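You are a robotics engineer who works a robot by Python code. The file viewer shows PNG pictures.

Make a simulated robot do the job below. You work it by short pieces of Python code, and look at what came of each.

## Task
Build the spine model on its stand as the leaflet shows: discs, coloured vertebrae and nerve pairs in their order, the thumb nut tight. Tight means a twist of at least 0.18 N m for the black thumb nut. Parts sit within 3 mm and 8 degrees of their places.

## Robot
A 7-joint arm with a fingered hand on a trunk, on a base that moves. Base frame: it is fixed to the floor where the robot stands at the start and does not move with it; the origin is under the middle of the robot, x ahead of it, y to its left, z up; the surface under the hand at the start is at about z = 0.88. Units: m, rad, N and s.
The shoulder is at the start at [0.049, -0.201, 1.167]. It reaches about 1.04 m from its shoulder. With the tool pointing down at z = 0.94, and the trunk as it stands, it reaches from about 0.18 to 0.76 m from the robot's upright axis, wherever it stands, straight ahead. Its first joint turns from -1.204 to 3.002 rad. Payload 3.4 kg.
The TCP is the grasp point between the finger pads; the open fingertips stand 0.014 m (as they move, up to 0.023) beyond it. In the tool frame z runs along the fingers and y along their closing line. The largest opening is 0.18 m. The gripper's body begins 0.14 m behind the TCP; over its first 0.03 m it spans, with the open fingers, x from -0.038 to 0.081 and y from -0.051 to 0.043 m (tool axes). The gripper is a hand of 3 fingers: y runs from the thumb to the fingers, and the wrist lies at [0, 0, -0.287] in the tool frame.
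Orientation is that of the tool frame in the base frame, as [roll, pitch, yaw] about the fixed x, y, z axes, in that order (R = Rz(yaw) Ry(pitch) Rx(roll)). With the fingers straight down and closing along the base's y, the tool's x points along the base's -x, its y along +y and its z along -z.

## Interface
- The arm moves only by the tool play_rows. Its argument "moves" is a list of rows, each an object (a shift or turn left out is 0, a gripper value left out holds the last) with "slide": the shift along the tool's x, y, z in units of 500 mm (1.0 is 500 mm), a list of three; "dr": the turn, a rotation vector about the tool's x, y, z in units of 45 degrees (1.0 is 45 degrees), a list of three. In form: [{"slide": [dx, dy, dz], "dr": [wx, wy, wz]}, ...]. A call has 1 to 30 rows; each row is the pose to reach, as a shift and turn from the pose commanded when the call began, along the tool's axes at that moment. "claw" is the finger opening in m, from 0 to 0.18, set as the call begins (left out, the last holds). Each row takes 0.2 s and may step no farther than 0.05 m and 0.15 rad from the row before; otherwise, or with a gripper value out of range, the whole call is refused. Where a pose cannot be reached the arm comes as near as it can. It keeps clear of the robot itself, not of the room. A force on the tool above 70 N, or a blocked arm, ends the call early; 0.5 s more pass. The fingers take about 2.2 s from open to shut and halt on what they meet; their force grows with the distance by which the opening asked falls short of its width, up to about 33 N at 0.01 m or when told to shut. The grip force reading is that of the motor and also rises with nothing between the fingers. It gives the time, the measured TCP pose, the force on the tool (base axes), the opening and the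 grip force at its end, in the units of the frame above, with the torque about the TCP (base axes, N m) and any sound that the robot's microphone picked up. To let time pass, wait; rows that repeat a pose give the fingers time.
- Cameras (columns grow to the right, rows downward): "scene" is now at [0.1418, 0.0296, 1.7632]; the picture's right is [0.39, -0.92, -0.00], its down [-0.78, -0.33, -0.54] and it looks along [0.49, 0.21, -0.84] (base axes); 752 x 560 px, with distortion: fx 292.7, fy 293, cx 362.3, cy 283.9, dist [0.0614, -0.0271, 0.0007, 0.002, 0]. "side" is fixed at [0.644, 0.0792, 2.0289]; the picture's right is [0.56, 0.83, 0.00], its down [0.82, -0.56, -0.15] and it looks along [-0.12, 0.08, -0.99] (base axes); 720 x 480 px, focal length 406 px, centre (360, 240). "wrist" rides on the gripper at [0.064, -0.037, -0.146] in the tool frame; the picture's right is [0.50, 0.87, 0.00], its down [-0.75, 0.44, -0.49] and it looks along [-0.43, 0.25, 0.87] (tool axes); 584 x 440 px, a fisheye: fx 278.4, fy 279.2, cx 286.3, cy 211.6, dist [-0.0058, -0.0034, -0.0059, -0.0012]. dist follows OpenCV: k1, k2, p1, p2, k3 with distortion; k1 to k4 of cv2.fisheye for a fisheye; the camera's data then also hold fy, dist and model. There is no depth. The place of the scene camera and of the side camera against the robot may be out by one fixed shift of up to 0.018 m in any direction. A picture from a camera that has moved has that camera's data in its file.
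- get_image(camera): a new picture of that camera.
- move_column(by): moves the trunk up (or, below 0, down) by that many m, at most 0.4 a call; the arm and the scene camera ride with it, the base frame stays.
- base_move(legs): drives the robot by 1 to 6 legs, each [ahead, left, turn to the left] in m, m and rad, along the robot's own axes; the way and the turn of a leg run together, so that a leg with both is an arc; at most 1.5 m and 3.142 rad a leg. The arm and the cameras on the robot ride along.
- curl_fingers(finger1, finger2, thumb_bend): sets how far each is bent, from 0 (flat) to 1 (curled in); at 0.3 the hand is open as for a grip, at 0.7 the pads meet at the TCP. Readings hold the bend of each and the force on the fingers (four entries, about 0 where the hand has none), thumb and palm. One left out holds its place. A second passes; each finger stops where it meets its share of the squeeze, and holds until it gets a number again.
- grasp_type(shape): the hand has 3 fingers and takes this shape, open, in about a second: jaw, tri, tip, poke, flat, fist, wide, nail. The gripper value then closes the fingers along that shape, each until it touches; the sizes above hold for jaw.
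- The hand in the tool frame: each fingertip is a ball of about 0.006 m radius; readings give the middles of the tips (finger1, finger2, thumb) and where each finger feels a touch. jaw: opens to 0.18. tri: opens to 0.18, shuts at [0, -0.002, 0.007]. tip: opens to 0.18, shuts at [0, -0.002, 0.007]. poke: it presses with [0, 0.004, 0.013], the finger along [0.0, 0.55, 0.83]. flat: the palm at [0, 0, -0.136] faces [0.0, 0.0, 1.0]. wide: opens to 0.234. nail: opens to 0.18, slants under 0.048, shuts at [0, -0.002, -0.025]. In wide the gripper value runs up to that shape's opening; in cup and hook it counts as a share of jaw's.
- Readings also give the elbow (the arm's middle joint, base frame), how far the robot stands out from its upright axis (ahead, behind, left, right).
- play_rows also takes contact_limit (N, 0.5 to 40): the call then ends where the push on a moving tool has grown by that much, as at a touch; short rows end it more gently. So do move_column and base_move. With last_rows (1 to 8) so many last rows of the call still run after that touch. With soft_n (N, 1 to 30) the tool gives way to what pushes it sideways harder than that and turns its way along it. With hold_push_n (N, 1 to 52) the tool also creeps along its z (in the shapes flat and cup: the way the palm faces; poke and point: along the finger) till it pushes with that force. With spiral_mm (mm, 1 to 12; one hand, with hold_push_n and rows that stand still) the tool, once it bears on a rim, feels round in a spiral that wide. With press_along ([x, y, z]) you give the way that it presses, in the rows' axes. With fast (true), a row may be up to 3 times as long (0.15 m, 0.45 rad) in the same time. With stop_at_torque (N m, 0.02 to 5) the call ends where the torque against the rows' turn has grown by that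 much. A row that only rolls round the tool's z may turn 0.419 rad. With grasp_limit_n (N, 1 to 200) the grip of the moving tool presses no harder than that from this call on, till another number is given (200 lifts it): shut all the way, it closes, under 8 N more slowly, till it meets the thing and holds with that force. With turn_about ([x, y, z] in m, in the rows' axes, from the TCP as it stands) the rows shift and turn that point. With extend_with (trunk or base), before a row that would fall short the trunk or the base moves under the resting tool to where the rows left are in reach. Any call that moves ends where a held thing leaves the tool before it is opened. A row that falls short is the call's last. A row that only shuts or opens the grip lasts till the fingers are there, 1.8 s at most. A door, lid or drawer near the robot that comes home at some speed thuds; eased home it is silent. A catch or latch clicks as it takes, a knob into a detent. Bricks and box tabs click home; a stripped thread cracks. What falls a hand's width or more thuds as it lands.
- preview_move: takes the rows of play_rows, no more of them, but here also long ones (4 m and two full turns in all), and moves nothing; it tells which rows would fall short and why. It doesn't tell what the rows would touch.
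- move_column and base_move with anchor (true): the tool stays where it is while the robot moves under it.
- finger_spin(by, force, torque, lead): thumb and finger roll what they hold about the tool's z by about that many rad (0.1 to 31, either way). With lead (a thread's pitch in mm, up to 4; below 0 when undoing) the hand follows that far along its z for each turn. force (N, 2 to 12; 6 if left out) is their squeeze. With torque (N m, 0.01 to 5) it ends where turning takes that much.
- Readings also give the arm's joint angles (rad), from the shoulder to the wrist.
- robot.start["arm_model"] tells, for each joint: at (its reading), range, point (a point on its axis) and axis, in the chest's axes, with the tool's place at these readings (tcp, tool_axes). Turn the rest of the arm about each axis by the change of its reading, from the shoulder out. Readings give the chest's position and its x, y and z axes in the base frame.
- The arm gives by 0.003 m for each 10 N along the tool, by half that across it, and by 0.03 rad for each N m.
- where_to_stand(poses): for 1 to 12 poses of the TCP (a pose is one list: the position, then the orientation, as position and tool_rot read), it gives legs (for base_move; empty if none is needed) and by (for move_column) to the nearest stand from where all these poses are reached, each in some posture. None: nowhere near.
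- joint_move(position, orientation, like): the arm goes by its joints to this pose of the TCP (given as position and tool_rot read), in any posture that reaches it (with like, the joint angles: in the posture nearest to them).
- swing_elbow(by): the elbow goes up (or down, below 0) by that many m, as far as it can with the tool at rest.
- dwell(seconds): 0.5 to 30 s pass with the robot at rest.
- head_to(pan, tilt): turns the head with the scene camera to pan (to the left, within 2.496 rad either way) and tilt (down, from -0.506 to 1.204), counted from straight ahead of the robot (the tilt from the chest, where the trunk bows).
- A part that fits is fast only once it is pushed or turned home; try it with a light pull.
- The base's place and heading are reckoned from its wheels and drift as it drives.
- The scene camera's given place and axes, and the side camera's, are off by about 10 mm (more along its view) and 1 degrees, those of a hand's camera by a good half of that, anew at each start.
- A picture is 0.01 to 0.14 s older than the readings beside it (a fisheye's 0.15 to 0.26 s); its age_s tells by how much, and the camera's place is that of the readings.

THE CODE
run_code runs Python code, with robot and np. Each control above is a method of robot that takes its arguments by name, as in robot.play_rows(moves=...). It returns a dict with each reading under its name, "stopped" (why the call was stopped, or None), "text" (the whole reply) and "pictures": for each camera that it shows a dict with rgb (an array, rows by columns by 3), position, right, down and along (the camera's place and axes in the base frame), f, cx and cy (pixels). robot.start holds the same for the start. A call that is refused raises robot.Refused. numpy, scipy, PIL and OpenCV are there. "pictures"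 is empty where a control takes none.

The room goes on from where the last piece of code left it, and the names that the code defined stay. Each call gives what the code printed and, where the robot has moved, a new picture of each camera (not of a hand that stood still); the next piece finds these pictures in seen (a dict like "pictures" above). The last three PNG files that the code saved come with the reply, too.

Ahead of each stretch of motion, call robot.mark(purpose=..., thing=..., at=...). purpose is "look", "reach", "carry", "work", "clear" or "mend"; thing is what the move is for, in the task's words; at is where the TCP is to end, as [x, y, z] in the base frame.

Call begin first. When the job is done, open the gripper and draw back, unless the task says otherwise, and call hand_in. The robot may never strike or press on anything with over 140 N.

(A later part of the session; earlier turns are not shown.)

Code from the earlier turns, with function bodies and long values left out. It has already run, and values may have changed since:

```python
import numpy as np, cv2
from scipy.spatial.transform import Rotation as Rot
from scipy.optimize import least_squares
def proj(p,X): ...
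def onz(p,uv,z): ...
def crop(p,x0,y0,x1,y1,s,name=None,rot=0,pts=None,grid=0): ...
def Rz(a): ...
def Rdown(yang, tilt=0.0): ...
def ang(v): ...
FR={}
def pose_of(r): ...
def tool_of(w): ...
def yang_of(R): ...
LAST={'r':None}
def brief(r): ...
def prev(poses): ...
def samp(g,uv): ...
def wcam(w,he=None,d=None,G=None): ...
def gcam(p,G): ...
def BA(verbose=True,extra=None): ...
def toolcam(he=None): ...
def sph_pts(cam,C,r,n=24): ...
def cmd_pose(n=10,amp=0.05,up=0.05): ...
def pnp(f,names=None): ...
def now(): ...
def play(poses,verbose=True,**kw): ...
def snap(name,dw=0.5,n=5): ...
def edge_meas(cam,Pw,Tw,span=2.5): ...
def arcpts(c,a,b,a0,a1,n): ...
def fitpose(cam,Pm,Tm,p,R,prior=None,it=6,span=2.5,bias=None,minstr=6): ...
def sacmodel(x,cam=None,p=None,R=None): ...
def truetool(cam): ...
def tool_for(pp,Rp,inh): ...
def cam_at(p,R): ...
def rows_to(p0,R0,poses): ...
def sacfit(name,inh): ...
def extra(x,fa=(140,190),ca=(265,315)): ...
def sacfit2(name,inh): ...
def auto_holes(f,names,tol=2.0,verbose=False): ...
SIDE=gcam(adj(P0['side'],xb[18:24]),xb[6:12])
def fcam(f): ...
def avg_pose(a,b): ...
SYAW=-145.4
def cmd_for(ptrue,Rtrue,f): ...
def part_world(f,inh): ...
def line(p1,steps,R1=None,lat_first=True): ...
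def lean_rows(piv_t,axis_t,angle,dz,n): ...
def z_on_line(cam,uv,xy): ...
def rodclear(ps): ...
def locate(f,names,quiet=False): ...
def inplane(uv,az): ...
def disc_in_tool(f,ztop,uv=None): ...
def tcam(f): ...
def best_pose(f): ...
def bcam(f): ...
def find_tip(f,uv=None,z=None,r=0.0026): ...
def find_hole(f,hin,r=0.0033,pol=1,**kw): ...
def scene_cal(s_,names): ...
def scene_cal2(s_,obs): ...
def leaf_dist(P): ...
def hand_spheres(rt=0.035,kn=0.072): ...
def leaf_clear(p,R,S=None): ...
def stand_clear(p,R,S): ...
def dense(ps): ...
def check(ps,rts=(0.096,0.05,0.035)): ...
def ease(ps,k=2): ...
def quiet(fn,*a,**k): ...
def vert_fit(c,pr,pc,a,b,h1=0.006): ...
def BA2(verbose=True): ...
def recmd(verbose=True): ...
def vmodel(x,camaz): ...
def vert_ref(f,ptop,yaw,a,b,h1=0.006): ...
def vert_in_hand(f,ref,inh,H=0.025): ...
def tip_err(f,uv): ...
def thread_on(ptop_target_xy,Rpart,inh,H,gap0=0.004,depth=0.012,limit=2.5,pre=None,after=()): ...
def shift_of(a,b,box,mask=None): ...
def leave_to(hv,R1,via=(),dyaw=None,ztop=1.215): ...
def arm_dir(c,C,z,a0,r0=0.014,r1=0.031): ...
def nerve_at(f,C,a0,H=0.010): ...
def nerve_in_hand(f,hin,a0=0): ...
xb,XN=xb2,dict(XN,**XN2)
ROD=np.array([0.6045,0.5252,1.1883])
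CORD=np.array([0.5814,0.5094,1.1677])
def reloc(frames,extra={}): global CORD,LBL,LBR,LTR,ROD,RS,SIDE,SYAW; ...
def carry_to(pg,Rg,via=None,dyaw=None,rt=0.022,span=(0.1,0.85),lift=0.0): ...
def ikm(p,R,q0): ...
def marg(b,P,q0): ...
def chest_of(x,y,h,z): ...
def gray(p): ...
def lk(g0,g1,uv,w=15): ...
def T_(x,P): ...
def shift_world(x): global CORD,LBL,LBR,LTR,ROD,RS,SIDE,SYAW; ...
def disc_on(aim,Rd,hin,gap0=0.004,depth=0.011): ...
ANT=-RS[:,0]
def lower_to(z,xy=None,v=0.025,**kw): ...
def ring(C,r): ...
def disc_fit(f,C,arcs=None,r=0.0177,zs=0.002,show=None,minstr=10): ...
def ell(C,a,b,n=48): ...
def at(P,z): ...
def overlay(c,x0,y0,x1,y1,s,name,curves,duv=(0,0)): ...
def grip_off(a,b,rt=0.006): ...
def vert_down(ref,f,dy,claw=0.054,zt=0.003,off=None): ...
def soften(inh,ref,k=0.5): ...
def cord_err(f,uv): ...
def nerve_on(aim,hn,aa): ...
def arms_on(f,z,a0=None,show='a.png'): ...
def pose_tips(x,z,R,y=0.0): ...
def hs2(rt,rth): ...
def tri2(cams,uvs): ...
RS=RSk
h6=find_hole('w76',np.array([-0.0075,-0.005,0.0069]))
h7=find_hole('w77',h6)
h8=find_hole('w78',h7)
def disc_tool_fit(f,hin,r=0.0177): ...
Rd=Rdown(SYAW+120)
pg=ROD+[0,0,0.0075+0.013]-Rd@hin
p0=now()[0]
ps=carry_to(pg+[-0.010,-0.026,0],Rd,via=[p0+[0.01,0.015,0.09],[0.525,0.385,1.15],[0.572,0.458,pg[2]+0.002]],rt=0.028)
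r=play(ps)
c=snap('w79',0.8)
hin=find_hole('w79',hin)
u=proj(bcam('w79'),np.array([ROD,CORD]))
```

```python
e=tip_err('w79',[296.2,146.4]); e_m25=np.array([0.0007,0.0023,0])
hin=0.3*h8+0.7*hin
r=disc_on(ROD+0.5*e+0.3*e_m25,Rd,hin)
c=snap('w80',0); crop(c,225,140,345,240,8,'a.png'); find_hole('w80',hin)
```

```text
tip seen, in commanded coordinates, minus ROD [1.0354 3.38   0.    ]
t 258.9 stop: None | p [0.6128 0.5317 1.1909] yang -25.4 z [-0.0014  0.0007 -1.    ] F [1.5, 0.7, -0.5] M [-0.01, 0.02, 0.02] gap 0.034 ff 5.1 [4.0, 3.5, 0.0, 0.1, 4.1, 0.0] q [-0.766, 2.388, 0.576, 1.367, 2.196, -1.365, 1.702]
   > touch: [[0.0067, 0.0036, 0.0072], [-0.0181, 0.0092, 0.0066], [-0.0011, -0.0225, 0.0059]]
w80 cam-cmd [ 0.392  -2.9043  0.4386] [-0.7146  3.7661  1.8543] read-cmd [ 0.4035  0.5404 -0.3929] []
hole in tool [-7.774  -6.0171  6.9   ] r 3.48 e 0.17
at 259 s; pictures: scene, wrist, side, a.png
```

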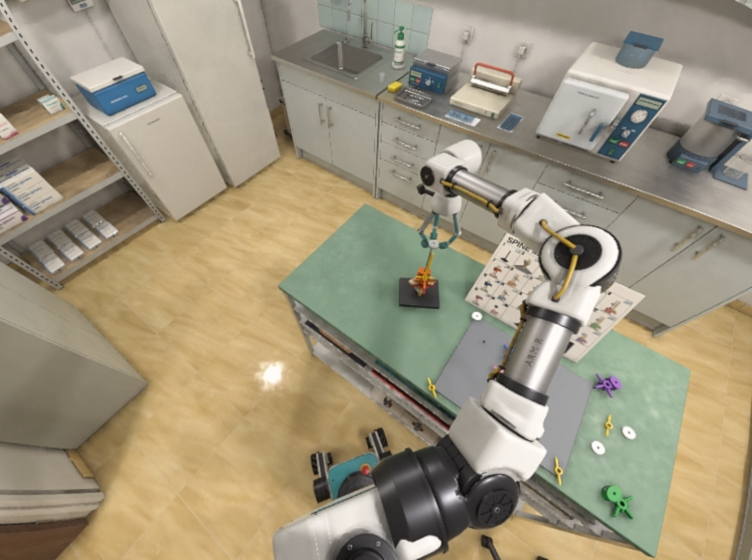

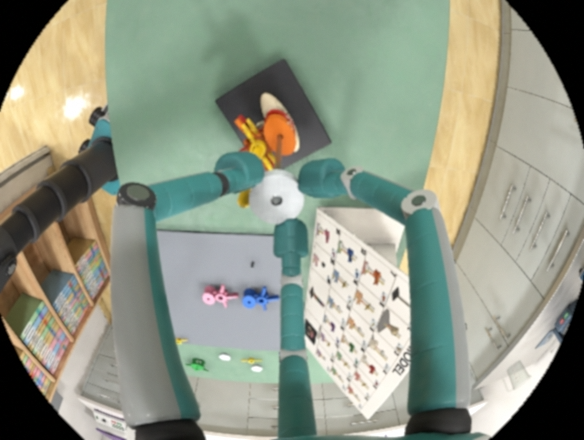

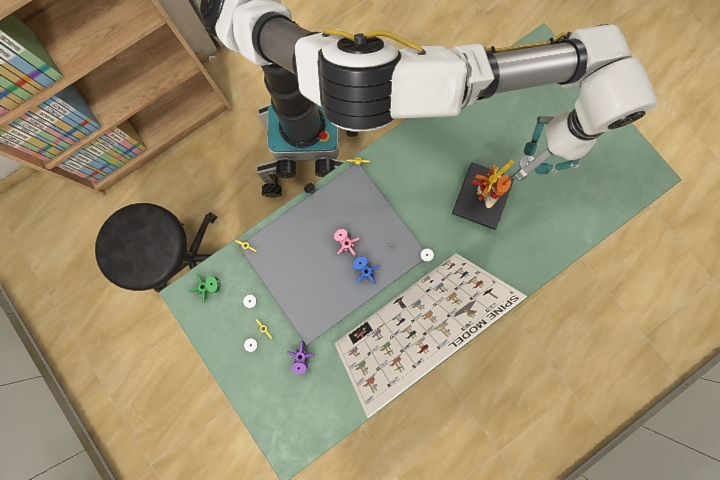

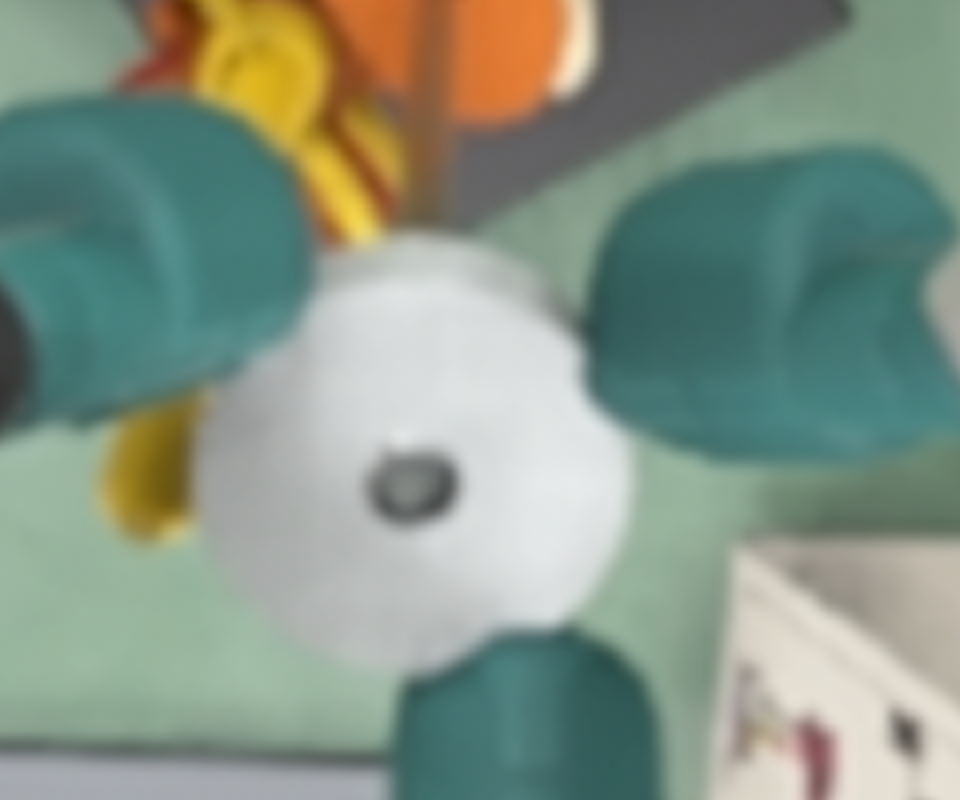

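```python
r=lower_to(1.0575,now()[0]+ANT*0.0004)
robot.mark(purpose='clear',thing='disc',at=list(map(float,now()[0])))
if np.linalg.norm(r['ft_force'])<4:
    r=play([now()]*2,claw=0.058)
    c=snap('w81',0)
    x=disc_fit('w81',at(ROD,1.036),zs=0.02)
    a=arms_on('w81',1.0275,show='b.png')
    overlay(c,220,125,340,235,9,'a.png',[(ell(at(ROD,1.036)+RS@x[:3],0.0177,0.0177),'blue')])
```

```text
t 261.0 stop: None | p [0.6131 0.5313 1.0586] yang -25.4 z [-0.0014  0.0007 -1.    ] F [0.4, -0.6, 0.1] M [-0.05, -0.01, -0.05] gap 0.034 ff 5.0 [4.1, 3.5, 0.0, 0.1, 3.8, 0.0] q [-0.942, 2.358, 0.532, 1.447, 2.117, -1.119, 1.749]
   > touch: [[0.0058, 0.0029, 0.0065], [-0.0184, 0.0087, 0.0074], [-0.0014, -0.0219, 0.0061]]
t 262.4 stop: None | p [0.6131 0.5313 1.0587] yang -25.4 z [-0.0014  0.0007 -1.    ] F [-0.4, 0.3, 0.0] M [0.02, -0.02, 0.0] gap 0.0577 ff 0.0 [0.0, 0.0, 0.1, 0.0, 0.0, 0.0] q [-0.942, 2.358, 0.532, 1.447, 2.117, -1.119, 1.749]
   > mean force: [0.25, -0.06, -0.19]
w81 cam-cmd [-0.3691 -3.0632  2.0636] [-2.3468  1.7952  2.9252] read-cmd [ 0.3739 -0.0862  1.2   ] ['mean force: [0.25, -0.06, -0.19]']
disc post,lat,z [-2.0904 -3.6775  1.0234] tilt roll,pitch [18.1526  7.5009] sd [0.1677 0.2288 0.5988] [1.4414 2.3743] n 33.0 res 0.15
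arms -55.9 (want -55.5) off -1.82 n 2/9
at 262 s; pictures: scene, wrist, side, b.png, a.png
```

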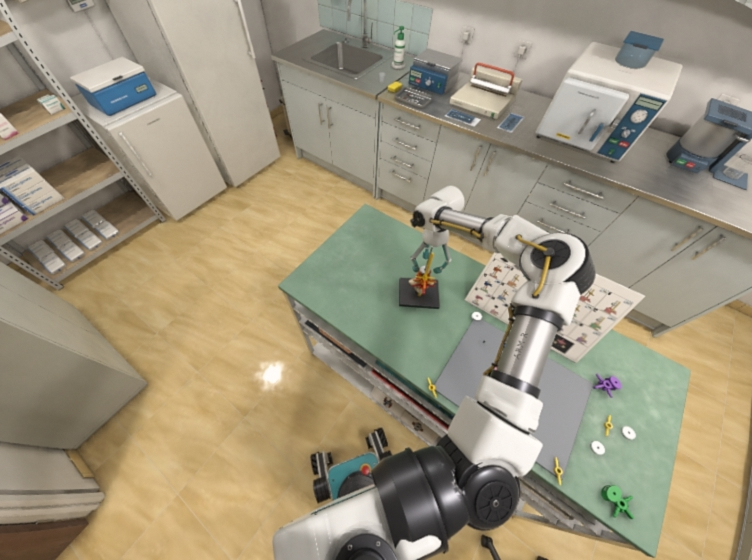

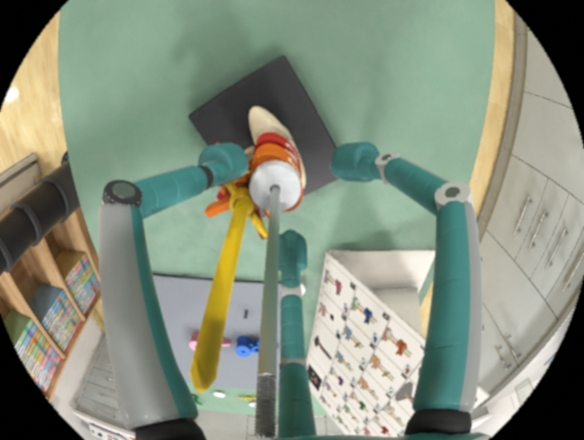

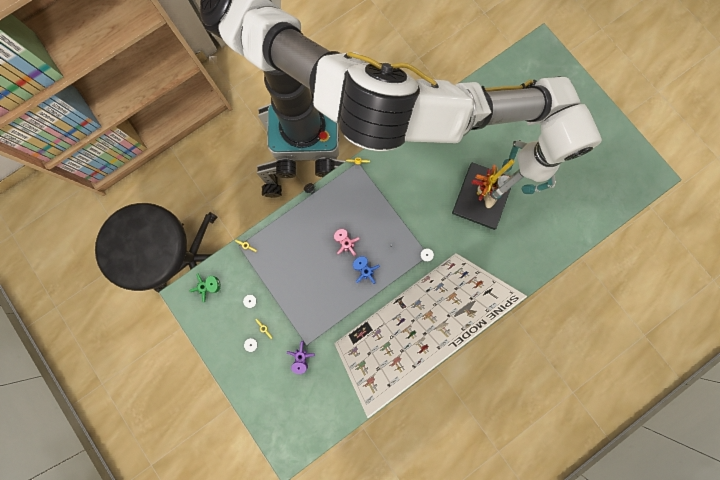

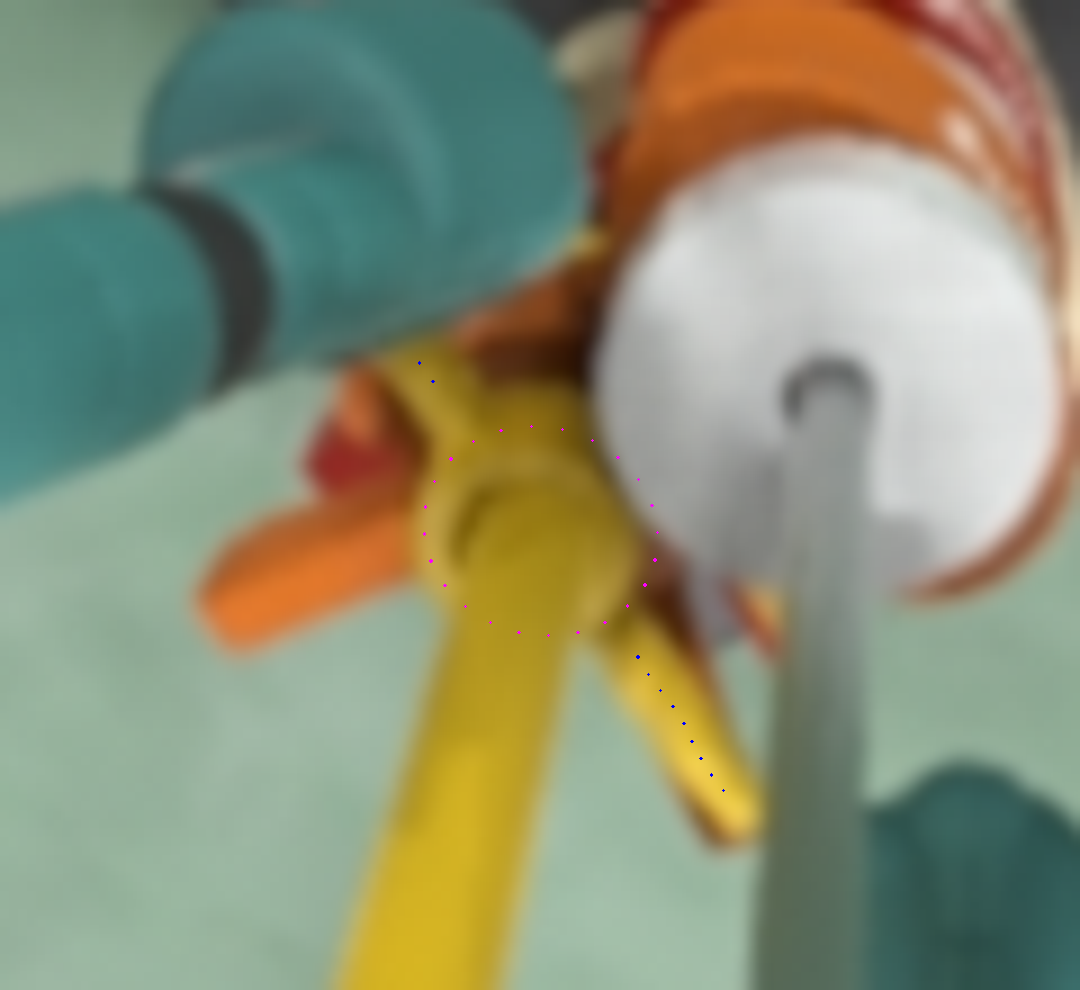

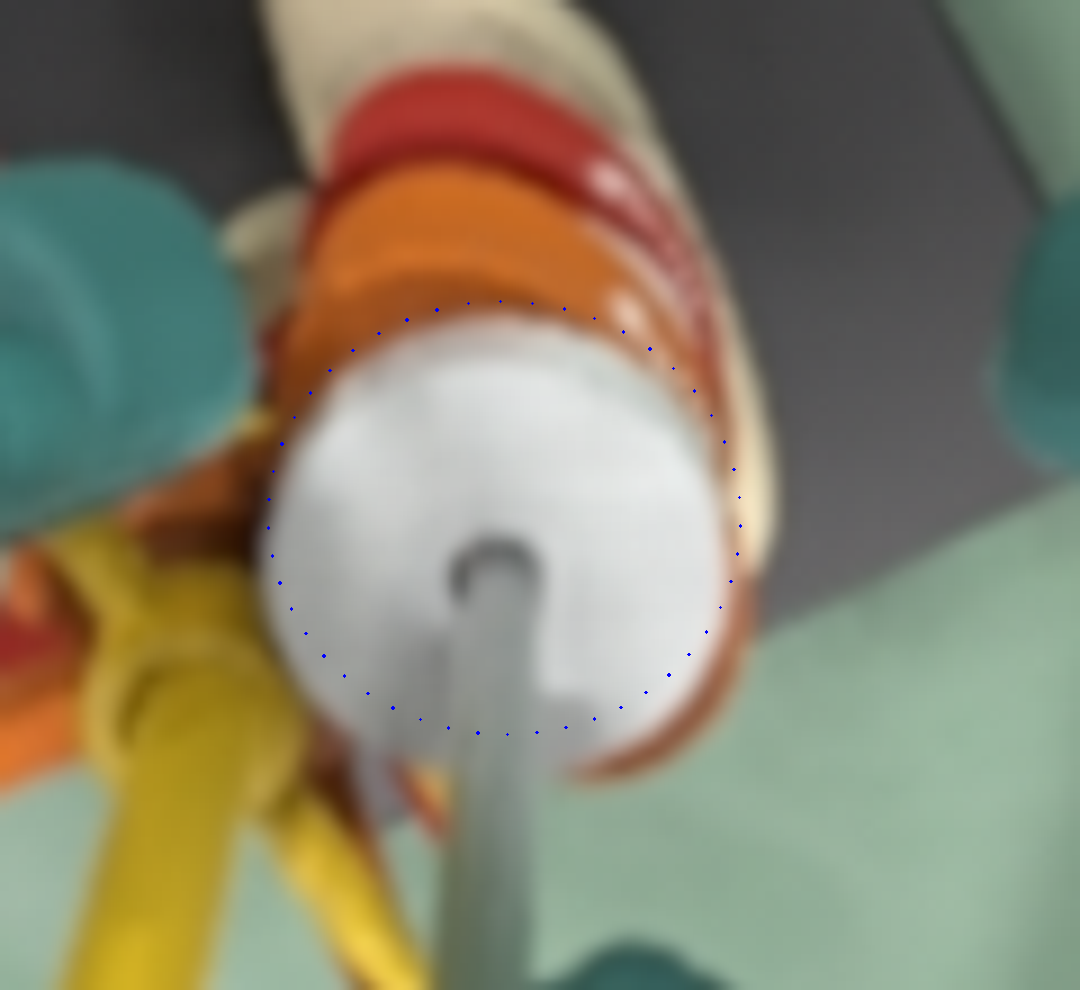

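```python
print([onz(SIDE,u,0.0) for u in ([228,105],[100,190])])
o=XN['gr_r']; post=ang(XN['gr_c']-o); print(o,post)
hv=np.array([o[0]+0.002,o[1]+0.002,0.965]); R1=Rdown(post+120)
ps=leave_to(hv,R1,via=[[0.46,0.0,1.12]]); t=prev(ps); print(len(ps),t); check(ps,(0.035,))
print(marg((-0.1028,0.2633,1.0,1.344),hv,np.array([0.7,2.3,-1.7,2.2,1.3,-0.6,0.])))
```

```text
[array([-0.6   ,  0.0454,  0.    ]), array([-0.572 , -0.7429,  0.    ])]
[ 0.3766 -0.2512  0.9047] -107.7129520969701
27 would fall short: row 20, 21, 22, 23, 24, 25, 26, 27 (row 20: joint 2, 6 at its end (1 is at the shoulder); short by 0.028 m and 0.035 rad; another posture of the arm reaches the last pose; with extend_with the robot looks for a place from which the rows are in reach)
fingertips at the last pose, as now bent (base frame): [[0.39, -0.216, 0.958], [0.403, -0.275, 0.958], [0.344, -0.257, 0.957]]
 r 0.035 stand 0.007 leaf 0.1862
(np.float64(0.18508575525973336), 2, array([ 0.5463,  2.3805, -1.9826,  1.8741,  2.5548, -0.4573,  0.0002]))
at 262 s; pictures: scene, wrist, side
```

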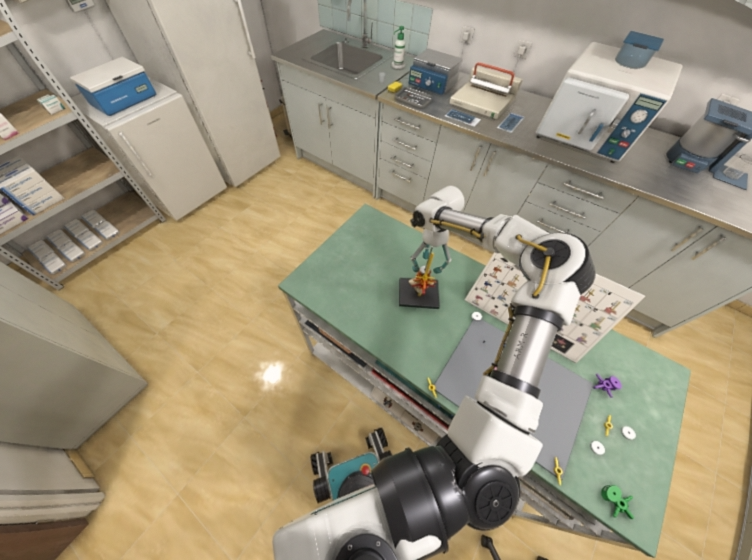

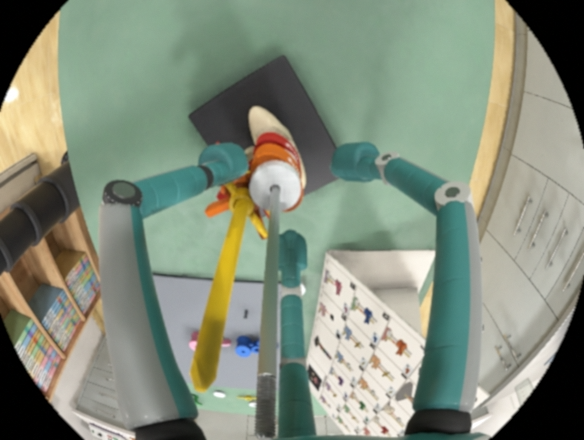

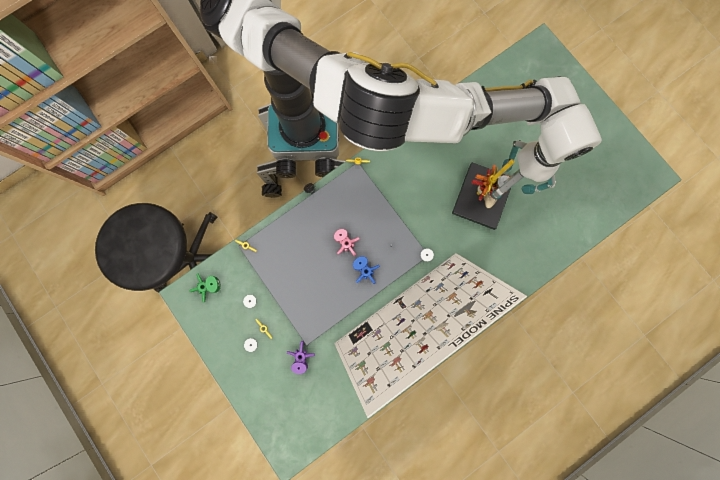

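```python
for via in ([[0.46,0.05,1.03]],[[0.46,0.1,1.02],[0.41,-0.12,0.97]],[[0.52,0.05,1.08]],[[0.53,0.05,1.04],[0.45,-0.17,0.975]],[[0.56,0.1,1.1],[0.48,-0.17,1.0]],[[0.5,0.15,1.06],[0.44,-0.1,0.975]]):
    ps=leave_to(hv,R1,via=via); t=prev(ps); print(via,len(ps),t.split('\n')[0][:150])
ps=leave_to(hv,R1,via=[[0.46,0.0,1.12]]); print(ps[19][0])
```

```text
[[0.46, 0.05, 1.03]] 27 every row is in reach
[[0.46, 0.1, 1.02], [0.41, -0.12, 0.97]] 27 every row is in reach
[[0.52, 0.05, 1.08]] 27 every row is in reach
[[0.53, 0.05, 1.04], [0.45, -0.17, 0.975]] 27 every row is in reach
[[0.56, 0.1, 1.1], [0.48, -0.17, 1.0]] 27 every row is in reach
[[0.5, 0.15, 1.06], [0.44, -0.1, 0.975]] 27 every row is in reach
[ 0.4326 -0.0833  1.0664]
at 262 s; pictures: scene, wrist, side
```

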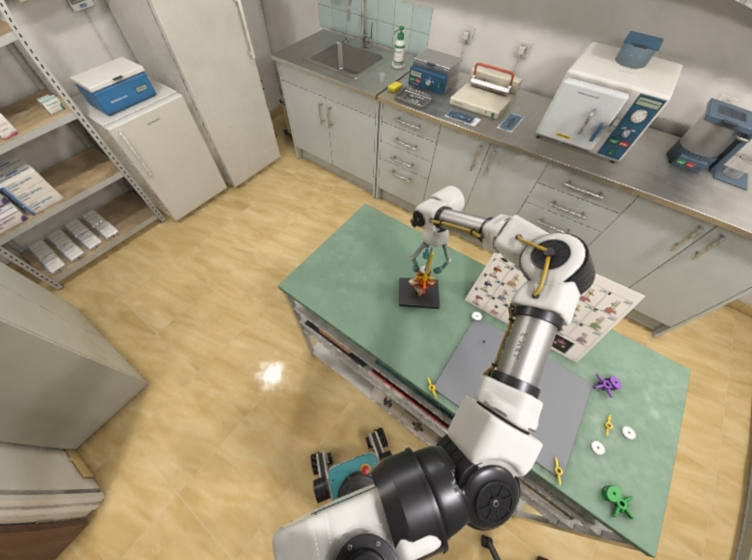

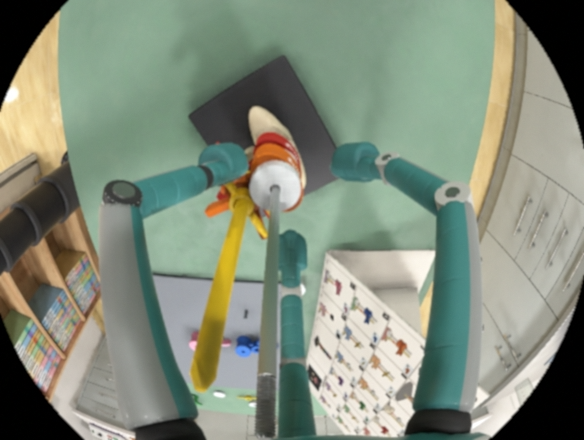

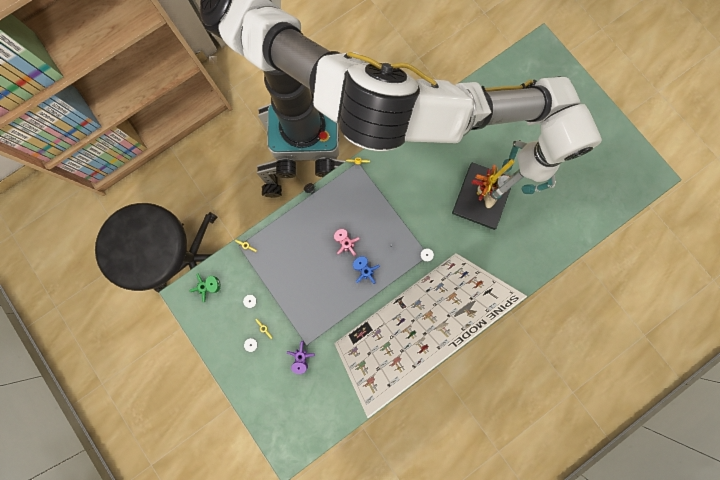

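```python
ps=leave_to(hv,R1,via=[[0.515,0.06,1.055]]); t=prev(ps); assert 'every row' in t; check(ps,(0.035,))
robot.mark(purpose='reach',thing='green vertebra',at=[float(o[0]),float(o[1]),0.903])
r=play(ps)
c=snap('w82',0.7)
u=proj(c,np.array([o,XN['gr_c']])); print(u)
ref=vert_ref('w82',np.array([o[0],o[1],0.9055]),post,0.016,0.0235); x=ref['x']
overlay(c,220,100,350,220,8,'a.png',[(ref['p']+ref['P']@Rz(x[2]).T,'magenta')])
```

```text
r 0.035 stand 0.007 leaf 0.1862
t 269.2 stop: None | p [ 0.3796 -0.2487  0.9655] yang 12.3 z [ 0.0036  0.0049 -1.    ] F [-0.8, -0.9, -0.2] M [0.01, -0.02, -0.01] gap 0.0575 ff 0.0 [0.1, 0.1, 0.1, 0.0, 0.1, 0.1] q [0.813, 2.534, -2.005, 1.955, 2.086, -0.59, -0.223]
w82 cam-cmd [ 1.2007 -1.104   1.0669] [ 4.2343 -1.9529  0.3718] read-cmd [0.9626 0.5673 0.4   ] ['mean force: [0.09, 0.36, 0.13]']
[[284.8133 163.5067]
 [256.1307 176.7188]]
ref [ 0.3802 -0.2509  0.9055] yaw -107.6 a b ro h1 [15.4312 22.7385 13.1716  6.796 ] res 0.14 118
at 270 s; pictures: scene, wrist, side, a.png
```

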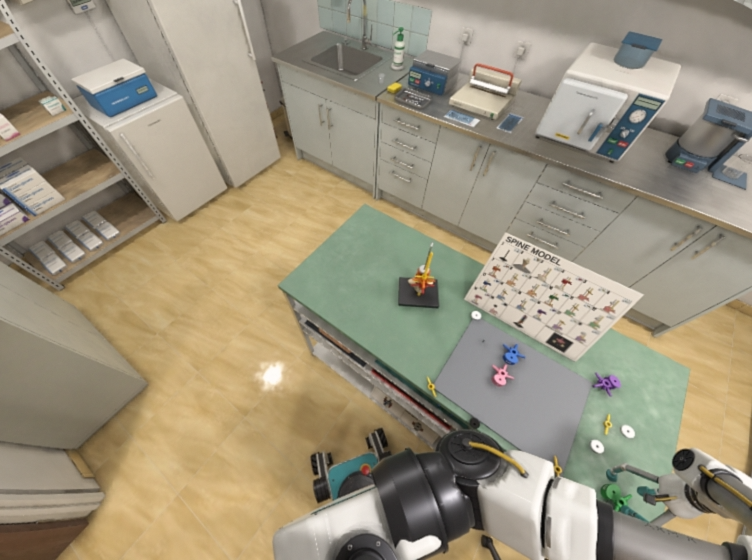

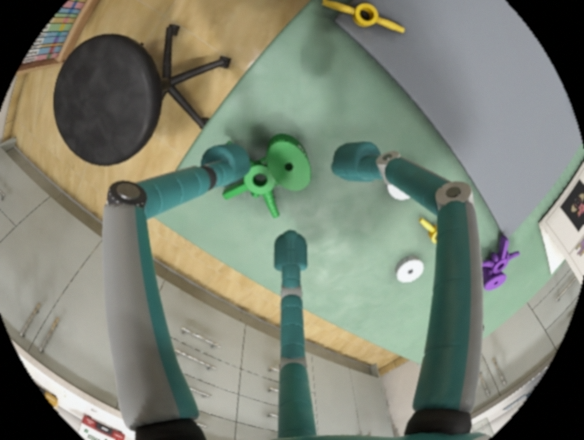

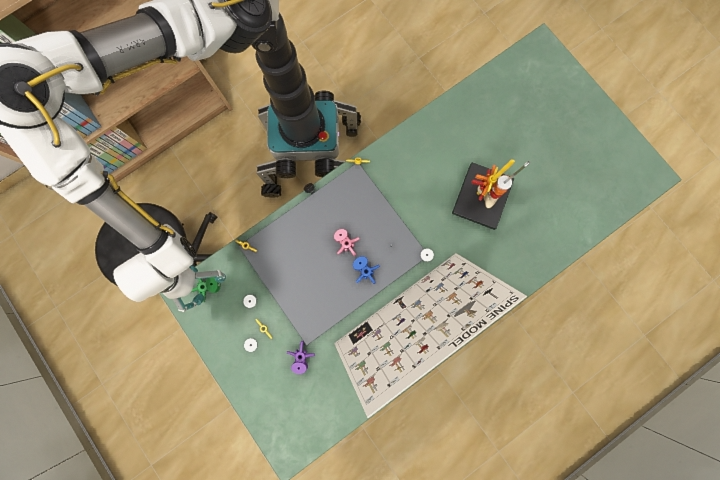

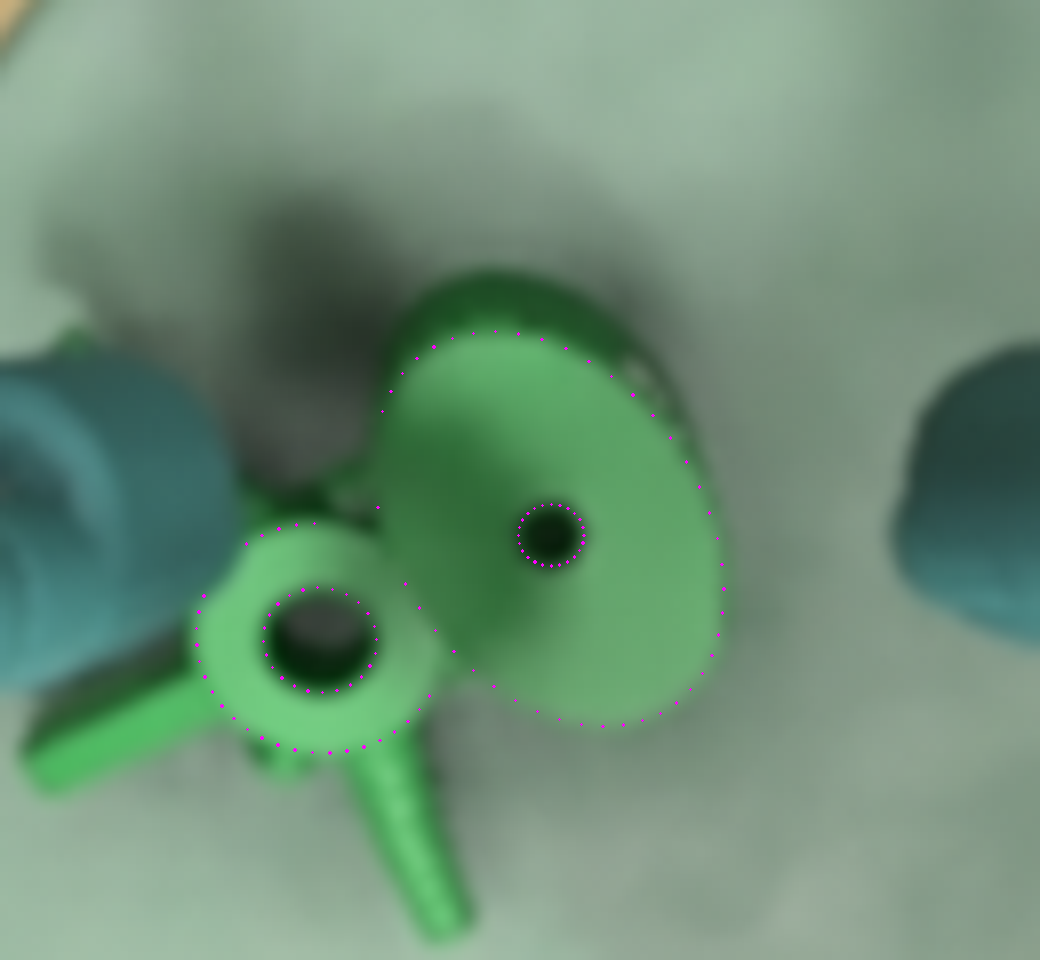

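```python
r,g=vert_down(ref,'w82',120,claw=0.052)
c=snap('w83',0.5)
ref2=vert_ref('w83',ref['p'],np.degrees(x[2]),x[3],x[4]); print('in tool',ref2['inh'][0]*1e3,'rel',Rz(-ref2['x'][2])@(ref2['p']-tool_of(FR['w83']['pics']['wrist'])[0])*1e3,grip_off(x[3],x[4]))
overlay(c,200,120,380,290,6,'a.png',[(ref2['p']+ref2['P']@Rz(ref2['x'][2]).T,'magenta')])
```

```text
t 271.6 stop: None | p [ 0.3802 -0.2537  0.9027] yang 12.3 z [ 0.0036  0.0049 -1.    ] F [-0.9, 0.4, -0.2] M [0.02, 0.01, 0.02] gap 0.0506 ff 0.0 [0.0, 0.0, 0.0, 0.0, 0.0, 0.0] q [0.833, 2.384, -2.14, 1.89, 2.105, -0.436, -0.229]
w83 cam-cmd [ 1.0192 -0.9193  0.3658] [ 2.3143 -3.8172 -1.4636] read-cmd [ 0.9899 -0.5823  0.2   ] ['mean force: [0.01, 0.24, -0.06]']
ref [ 0.3796 -0.2505  0.9055] yaw -107.1 a b ro h1 [15.6395 22.4107 13.2259  7.0007] res 0.18 121
in tool [ 3.3399  0.5302 -2.6271] rel [-3.1617 -1.1842  2.6342] (np.float64(0.002725000000000001), np.float64(0.02415))
at 272 s; pictures: scene, wrist, side, a.png
```

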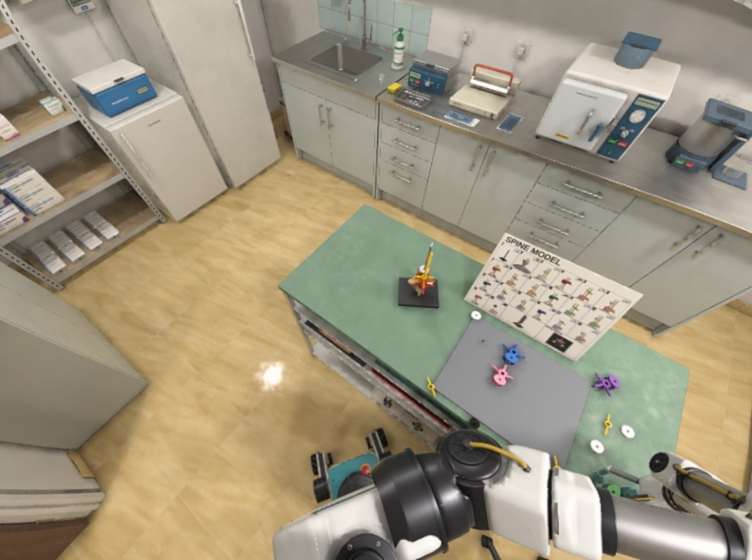

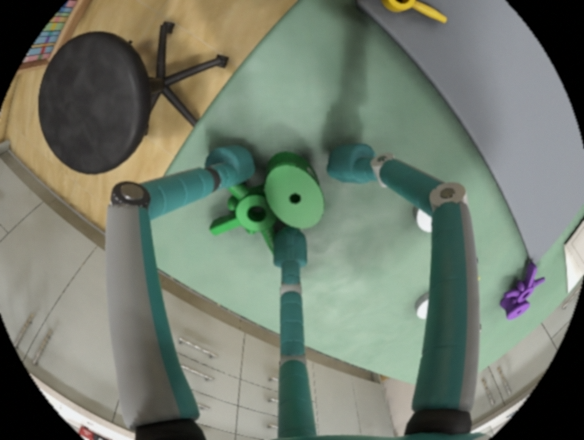

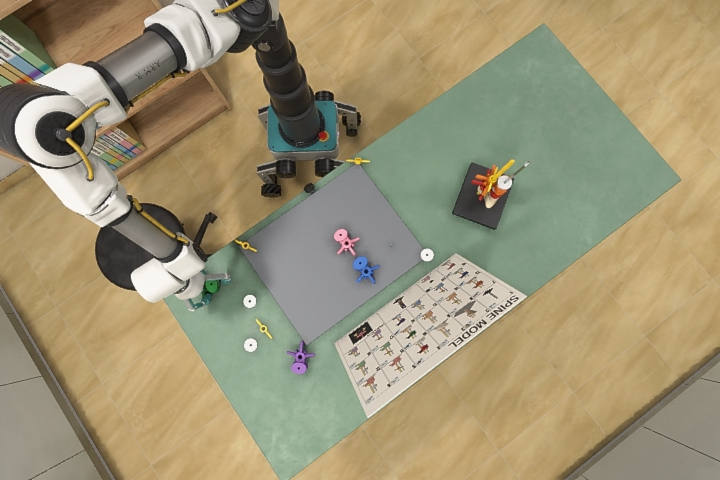

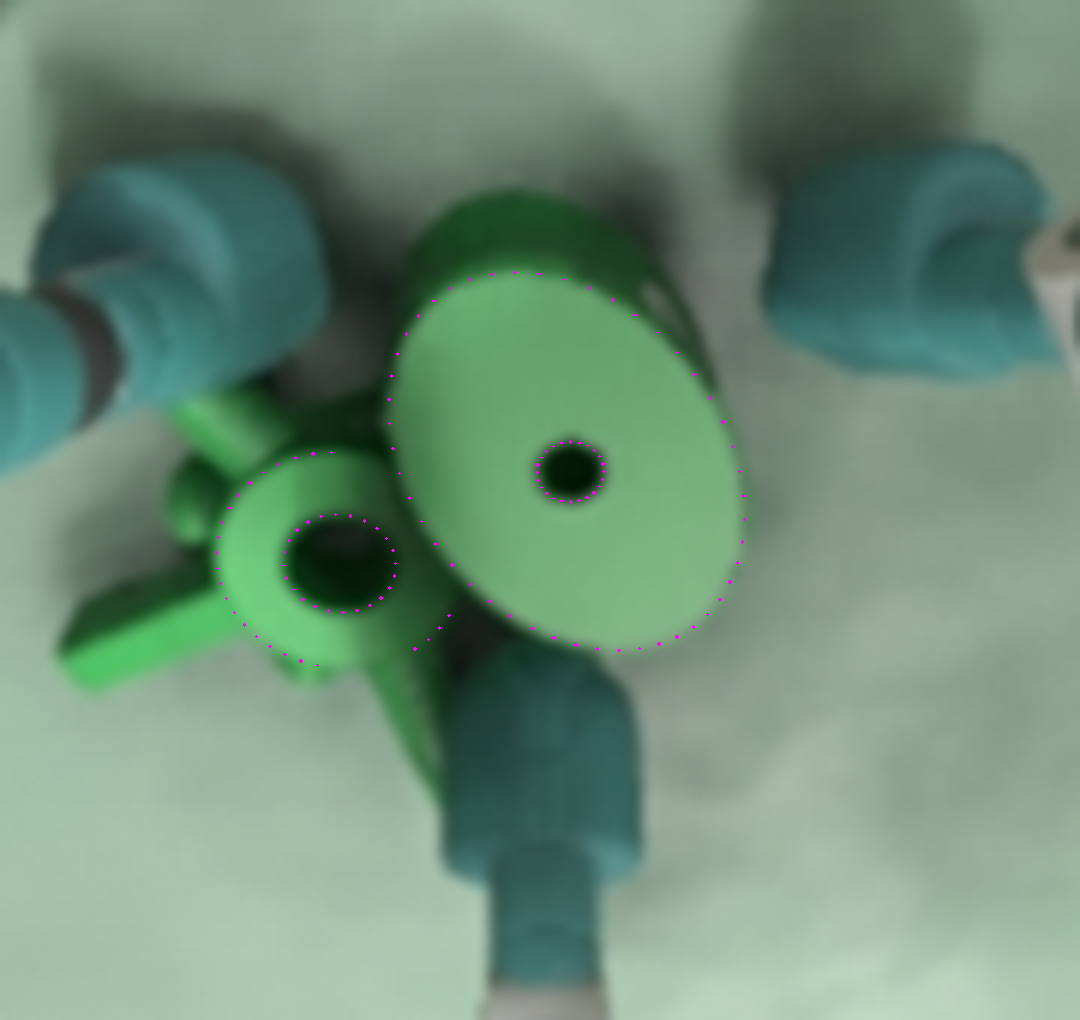

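```python
r=play([now()]*3,claw=0,grasp_limit_n=6)
if min(np.array(r['finger forces'])[[0,1,4]])<2: r=play([now()]*2)
c=snap('w84',0); inh,im=vert_in_hand('w84',ref2,ref2['inh'])
inh2=soften(inh,ref2); H=0.0255
pg,Rg=tool_for([ROD[0],ROD[1],ROD[2]+H+0.013],RS,inh2); print(pg,yang_of(Rg),Rg[:,2])
p0=now()[0]; hv=pg+[-0.008,-0.034,0]
ps=carry_to(hv,Rg,via=[p0+[0.003,0.006,0.035],[0.44,-0.11,0.99],[0.515,0.08,1.08],[0.57,0.38,pg[2]+0.002]],span=(0.1,0.9))
robot.mark(purpose='carry',thing='green vertebra',at=[float(ROD[0]),float(ROD[1]),1.06])
assert min(np.array(r['finger forces'])[[0,1,4]])>2
r=play(ps)
c=snap('w85',0.8)
inh,im=vert_in_hand('w85',ref2,inh)
u=proj(bcam('w85'),np.array([ROD,CORD])); print(u)
overlay(c,200,80,380,260,6,'a.png',[([ROD,CORD],'magenta')])
```

```text
t 273.6 stop: None | p [ 0.3799 -0.2535  0.9025] yang 12.3 z [ 0.0036  0.0049 -1.    ] F [-0.2, -0.9, -0.4] M [0.01, -0.04, -0.04] gap 0.0341 ff 5.5 [5.7, 5.3, 0.1, 0.0, 5.3, 0.1] q [0.833, 2.382, -2.14, 1.89, 2.105, -0.436, -0.229]
   > mean force: [0.05, -0.15, 0.02]
   > touch: [[0.0161, 0.0092, 0.0072], [-0.0161, 0.0096, 0.0066], [0.0015, -0.0189, 0.0071]]
w84 cam-cmd [ 1.0109 -0.9948  0.1538] [ 2.4988 -3.779  -1.5135] read-cmd [ 1.0899 -0.5823  0.    ] ['mean force: [0.05, -0.15, 0.02]']
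in hand [ 3.4771  0.7929 -3.2724] shift [-0.2462  0.1596  0.6466] turn [-0.5384 -0.0683 -0.6179] res 0.07 sd [0.1228 0.0806 0.3006 3.4868 4.5833 2.4358]
[0.6007 0.5219 1.2231] -25.496532218489673 [ 0.0076 -0.004  -1.    ]
22 every row is in reach
 r 0.022 stand 0.028 leaf 0.2327
t 279.2 stop: None | p [0.5912 0.4862 1.2231] yang -25.3 z [ 0.009   0.0013 -1.    ] F [0.5, 0.5, -1.0] M [0.0, -0.03, 0.01] gap 0.0325 ff 5.7 [7.2, 5.6, 0.1, 0.0, 4.5, 0.0] q [-0.557, 2.349, 0.443, 1.532, 2.218, -1.365, 1.728]
   > touch: [[0.0175, 0.0112, 0.0076], [-0.0157, 0.0124, 0.0071], [0.0014, -0.0168, 0.0065]]
w85 cam-cmd [ 1.8454 -2.4794 -0.5162] [ 2.1032 -0.8979  6.1299] read-cmd [-1.2539 -1.3907 -0.215 ] ['mean force: [0.3, -0.09, -0.22]']
in hand [ 4.0444  2.2509 -3.5941] shift [-1.4548  1.1509  0.9753] turn [-1.2573 -1.1488  1.4026] res 0.15 sd [0.1873 0.1235 0.4535 4.9615 7.1468 3.5319]
[[307.8023 126.6483]
 [272.5496 138.7232]]
at 280 s; pictures: scene, wrist, side, a.png
```

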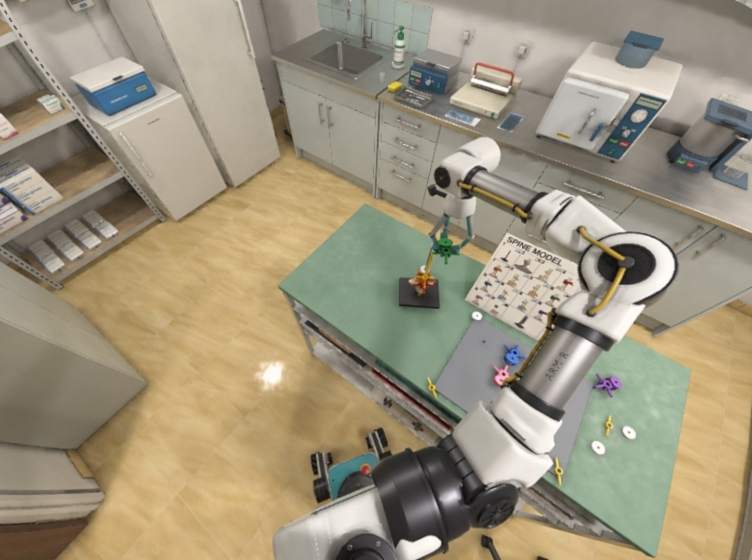

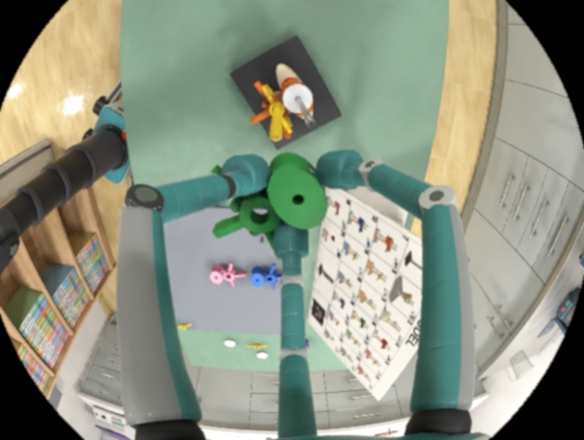

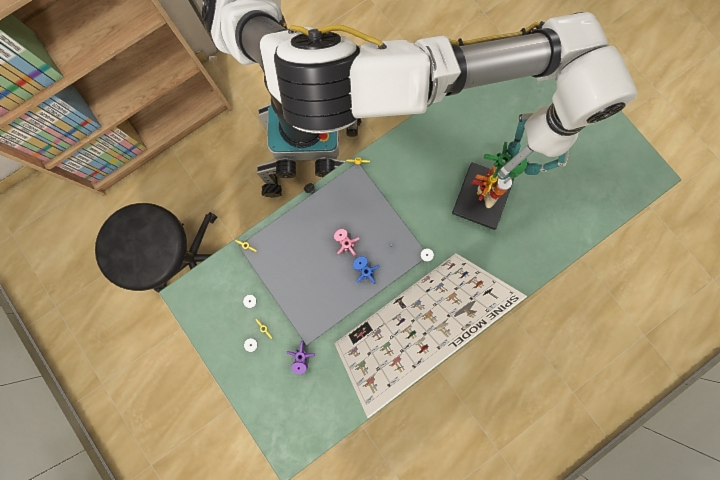

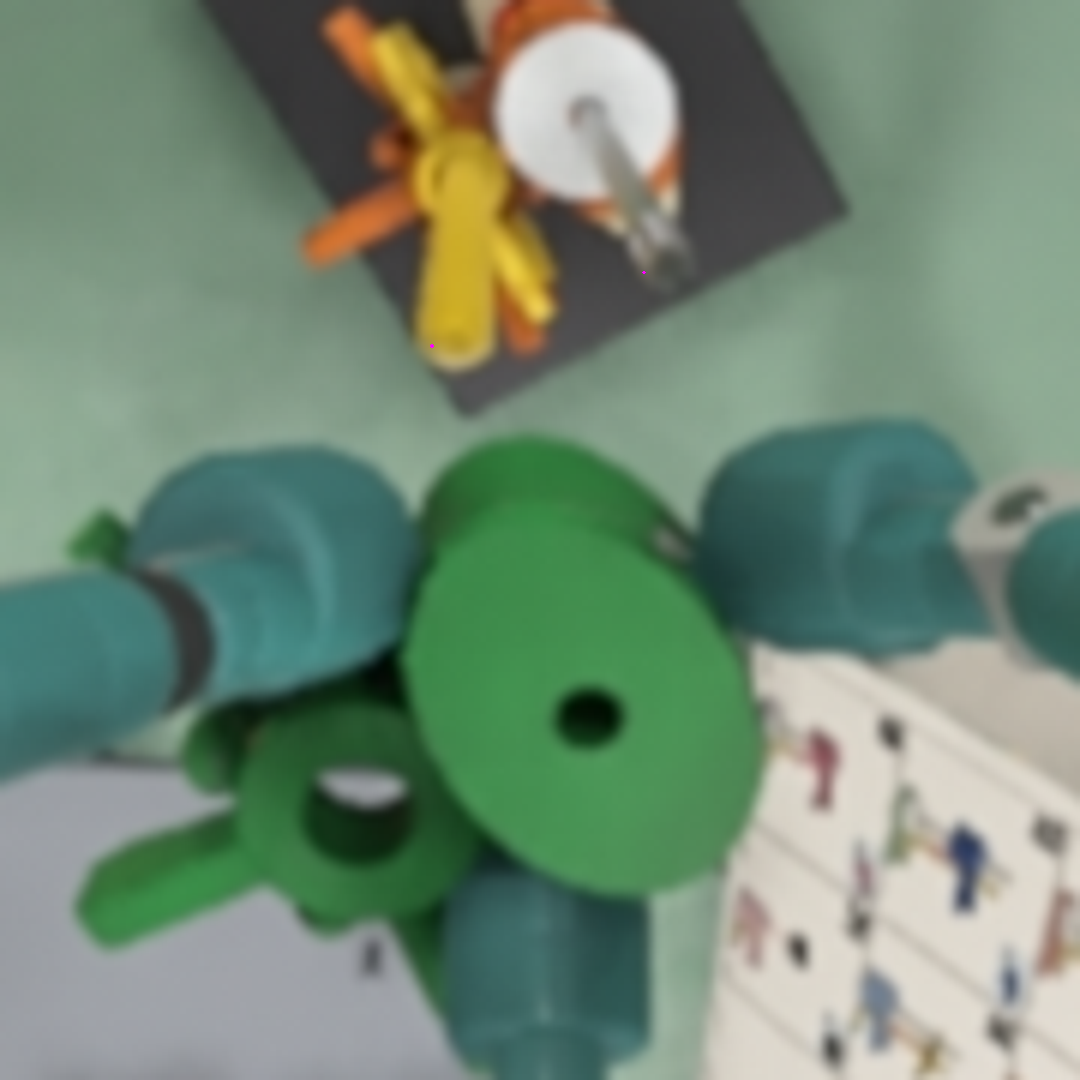

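```python
e=tip_err('w85',[310.7,123.5]); e2=cord_err('w85',[275.3,135.7])
inh2=soften(inh,ref2); aim=ROD+0.55*e+0.3*np.array([0.0009,0.0028,0])
r=thread_on(aim,RS,inh2,H,gap0=0.004,depth=0.011,limit=2.0)
c=snap('w86',0)
inh,im=vert_in_hand('w86',ref2,inh)
crop(c,200,110,380,270,6,'a.png')
```

```text
tip seen, in commanded coordinates, minus ROD [0.8163 3.5413 0.    ]
cord tip minus CORD [0.9801 3.6746 0.    ]
t 284.0 stop: stopped in row 9: the force on the tool changed by as much as was asked; the commanded pose now lies on the row's line, as far along as the tool got | p [0.5993 0.5245 1.2024] yang -27.4 z [ 0.0184 -0.0028 -0.9998] F [-0.1, 0.9, -0.3] M [0.01, 0.0, -0.04] gap 0.0331 ff 5.9 [7.2, 5.7, 0.1, 0.0, 4.0, 0.0] q [-0.723, 2.351, 0.604, 1.449, 2.142, -1.388, 1.803]
   > touch: [[0.0166, 0.0109, 0.0073], [-0.0157, 0.012, 0.0074], [0.0008, -0.0171, 0.0068]]
   > stopped in row 9: the force on the tool changed by as much as was asked; the commanded pose now lies on the row's line, as far along as the tool got
   cmd now [0.5999 0.5241 1.2018] moved by [ 0.1734 -0.7805  2.4202] [0.0572 0.1898 0.0196] fit 0.90
w86 cam-cmd [-0.6239 -0.7335 -0.174 ] [0.124  0.5933 2.471 ] read-cmd [-0.6372  0.3539  0.6426] []
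in hand [ 4.0184  1.9834 -3.5748] shift [-1.301   0.9305  0.9548] turn [-1.3457 -0.6395  0.9294] res 0.20 sd [0.1756 0.0915 0.3876 4.4074 5.5552 2.4298]
at 284 s; pictures: scene, wrist, side, a.png
```

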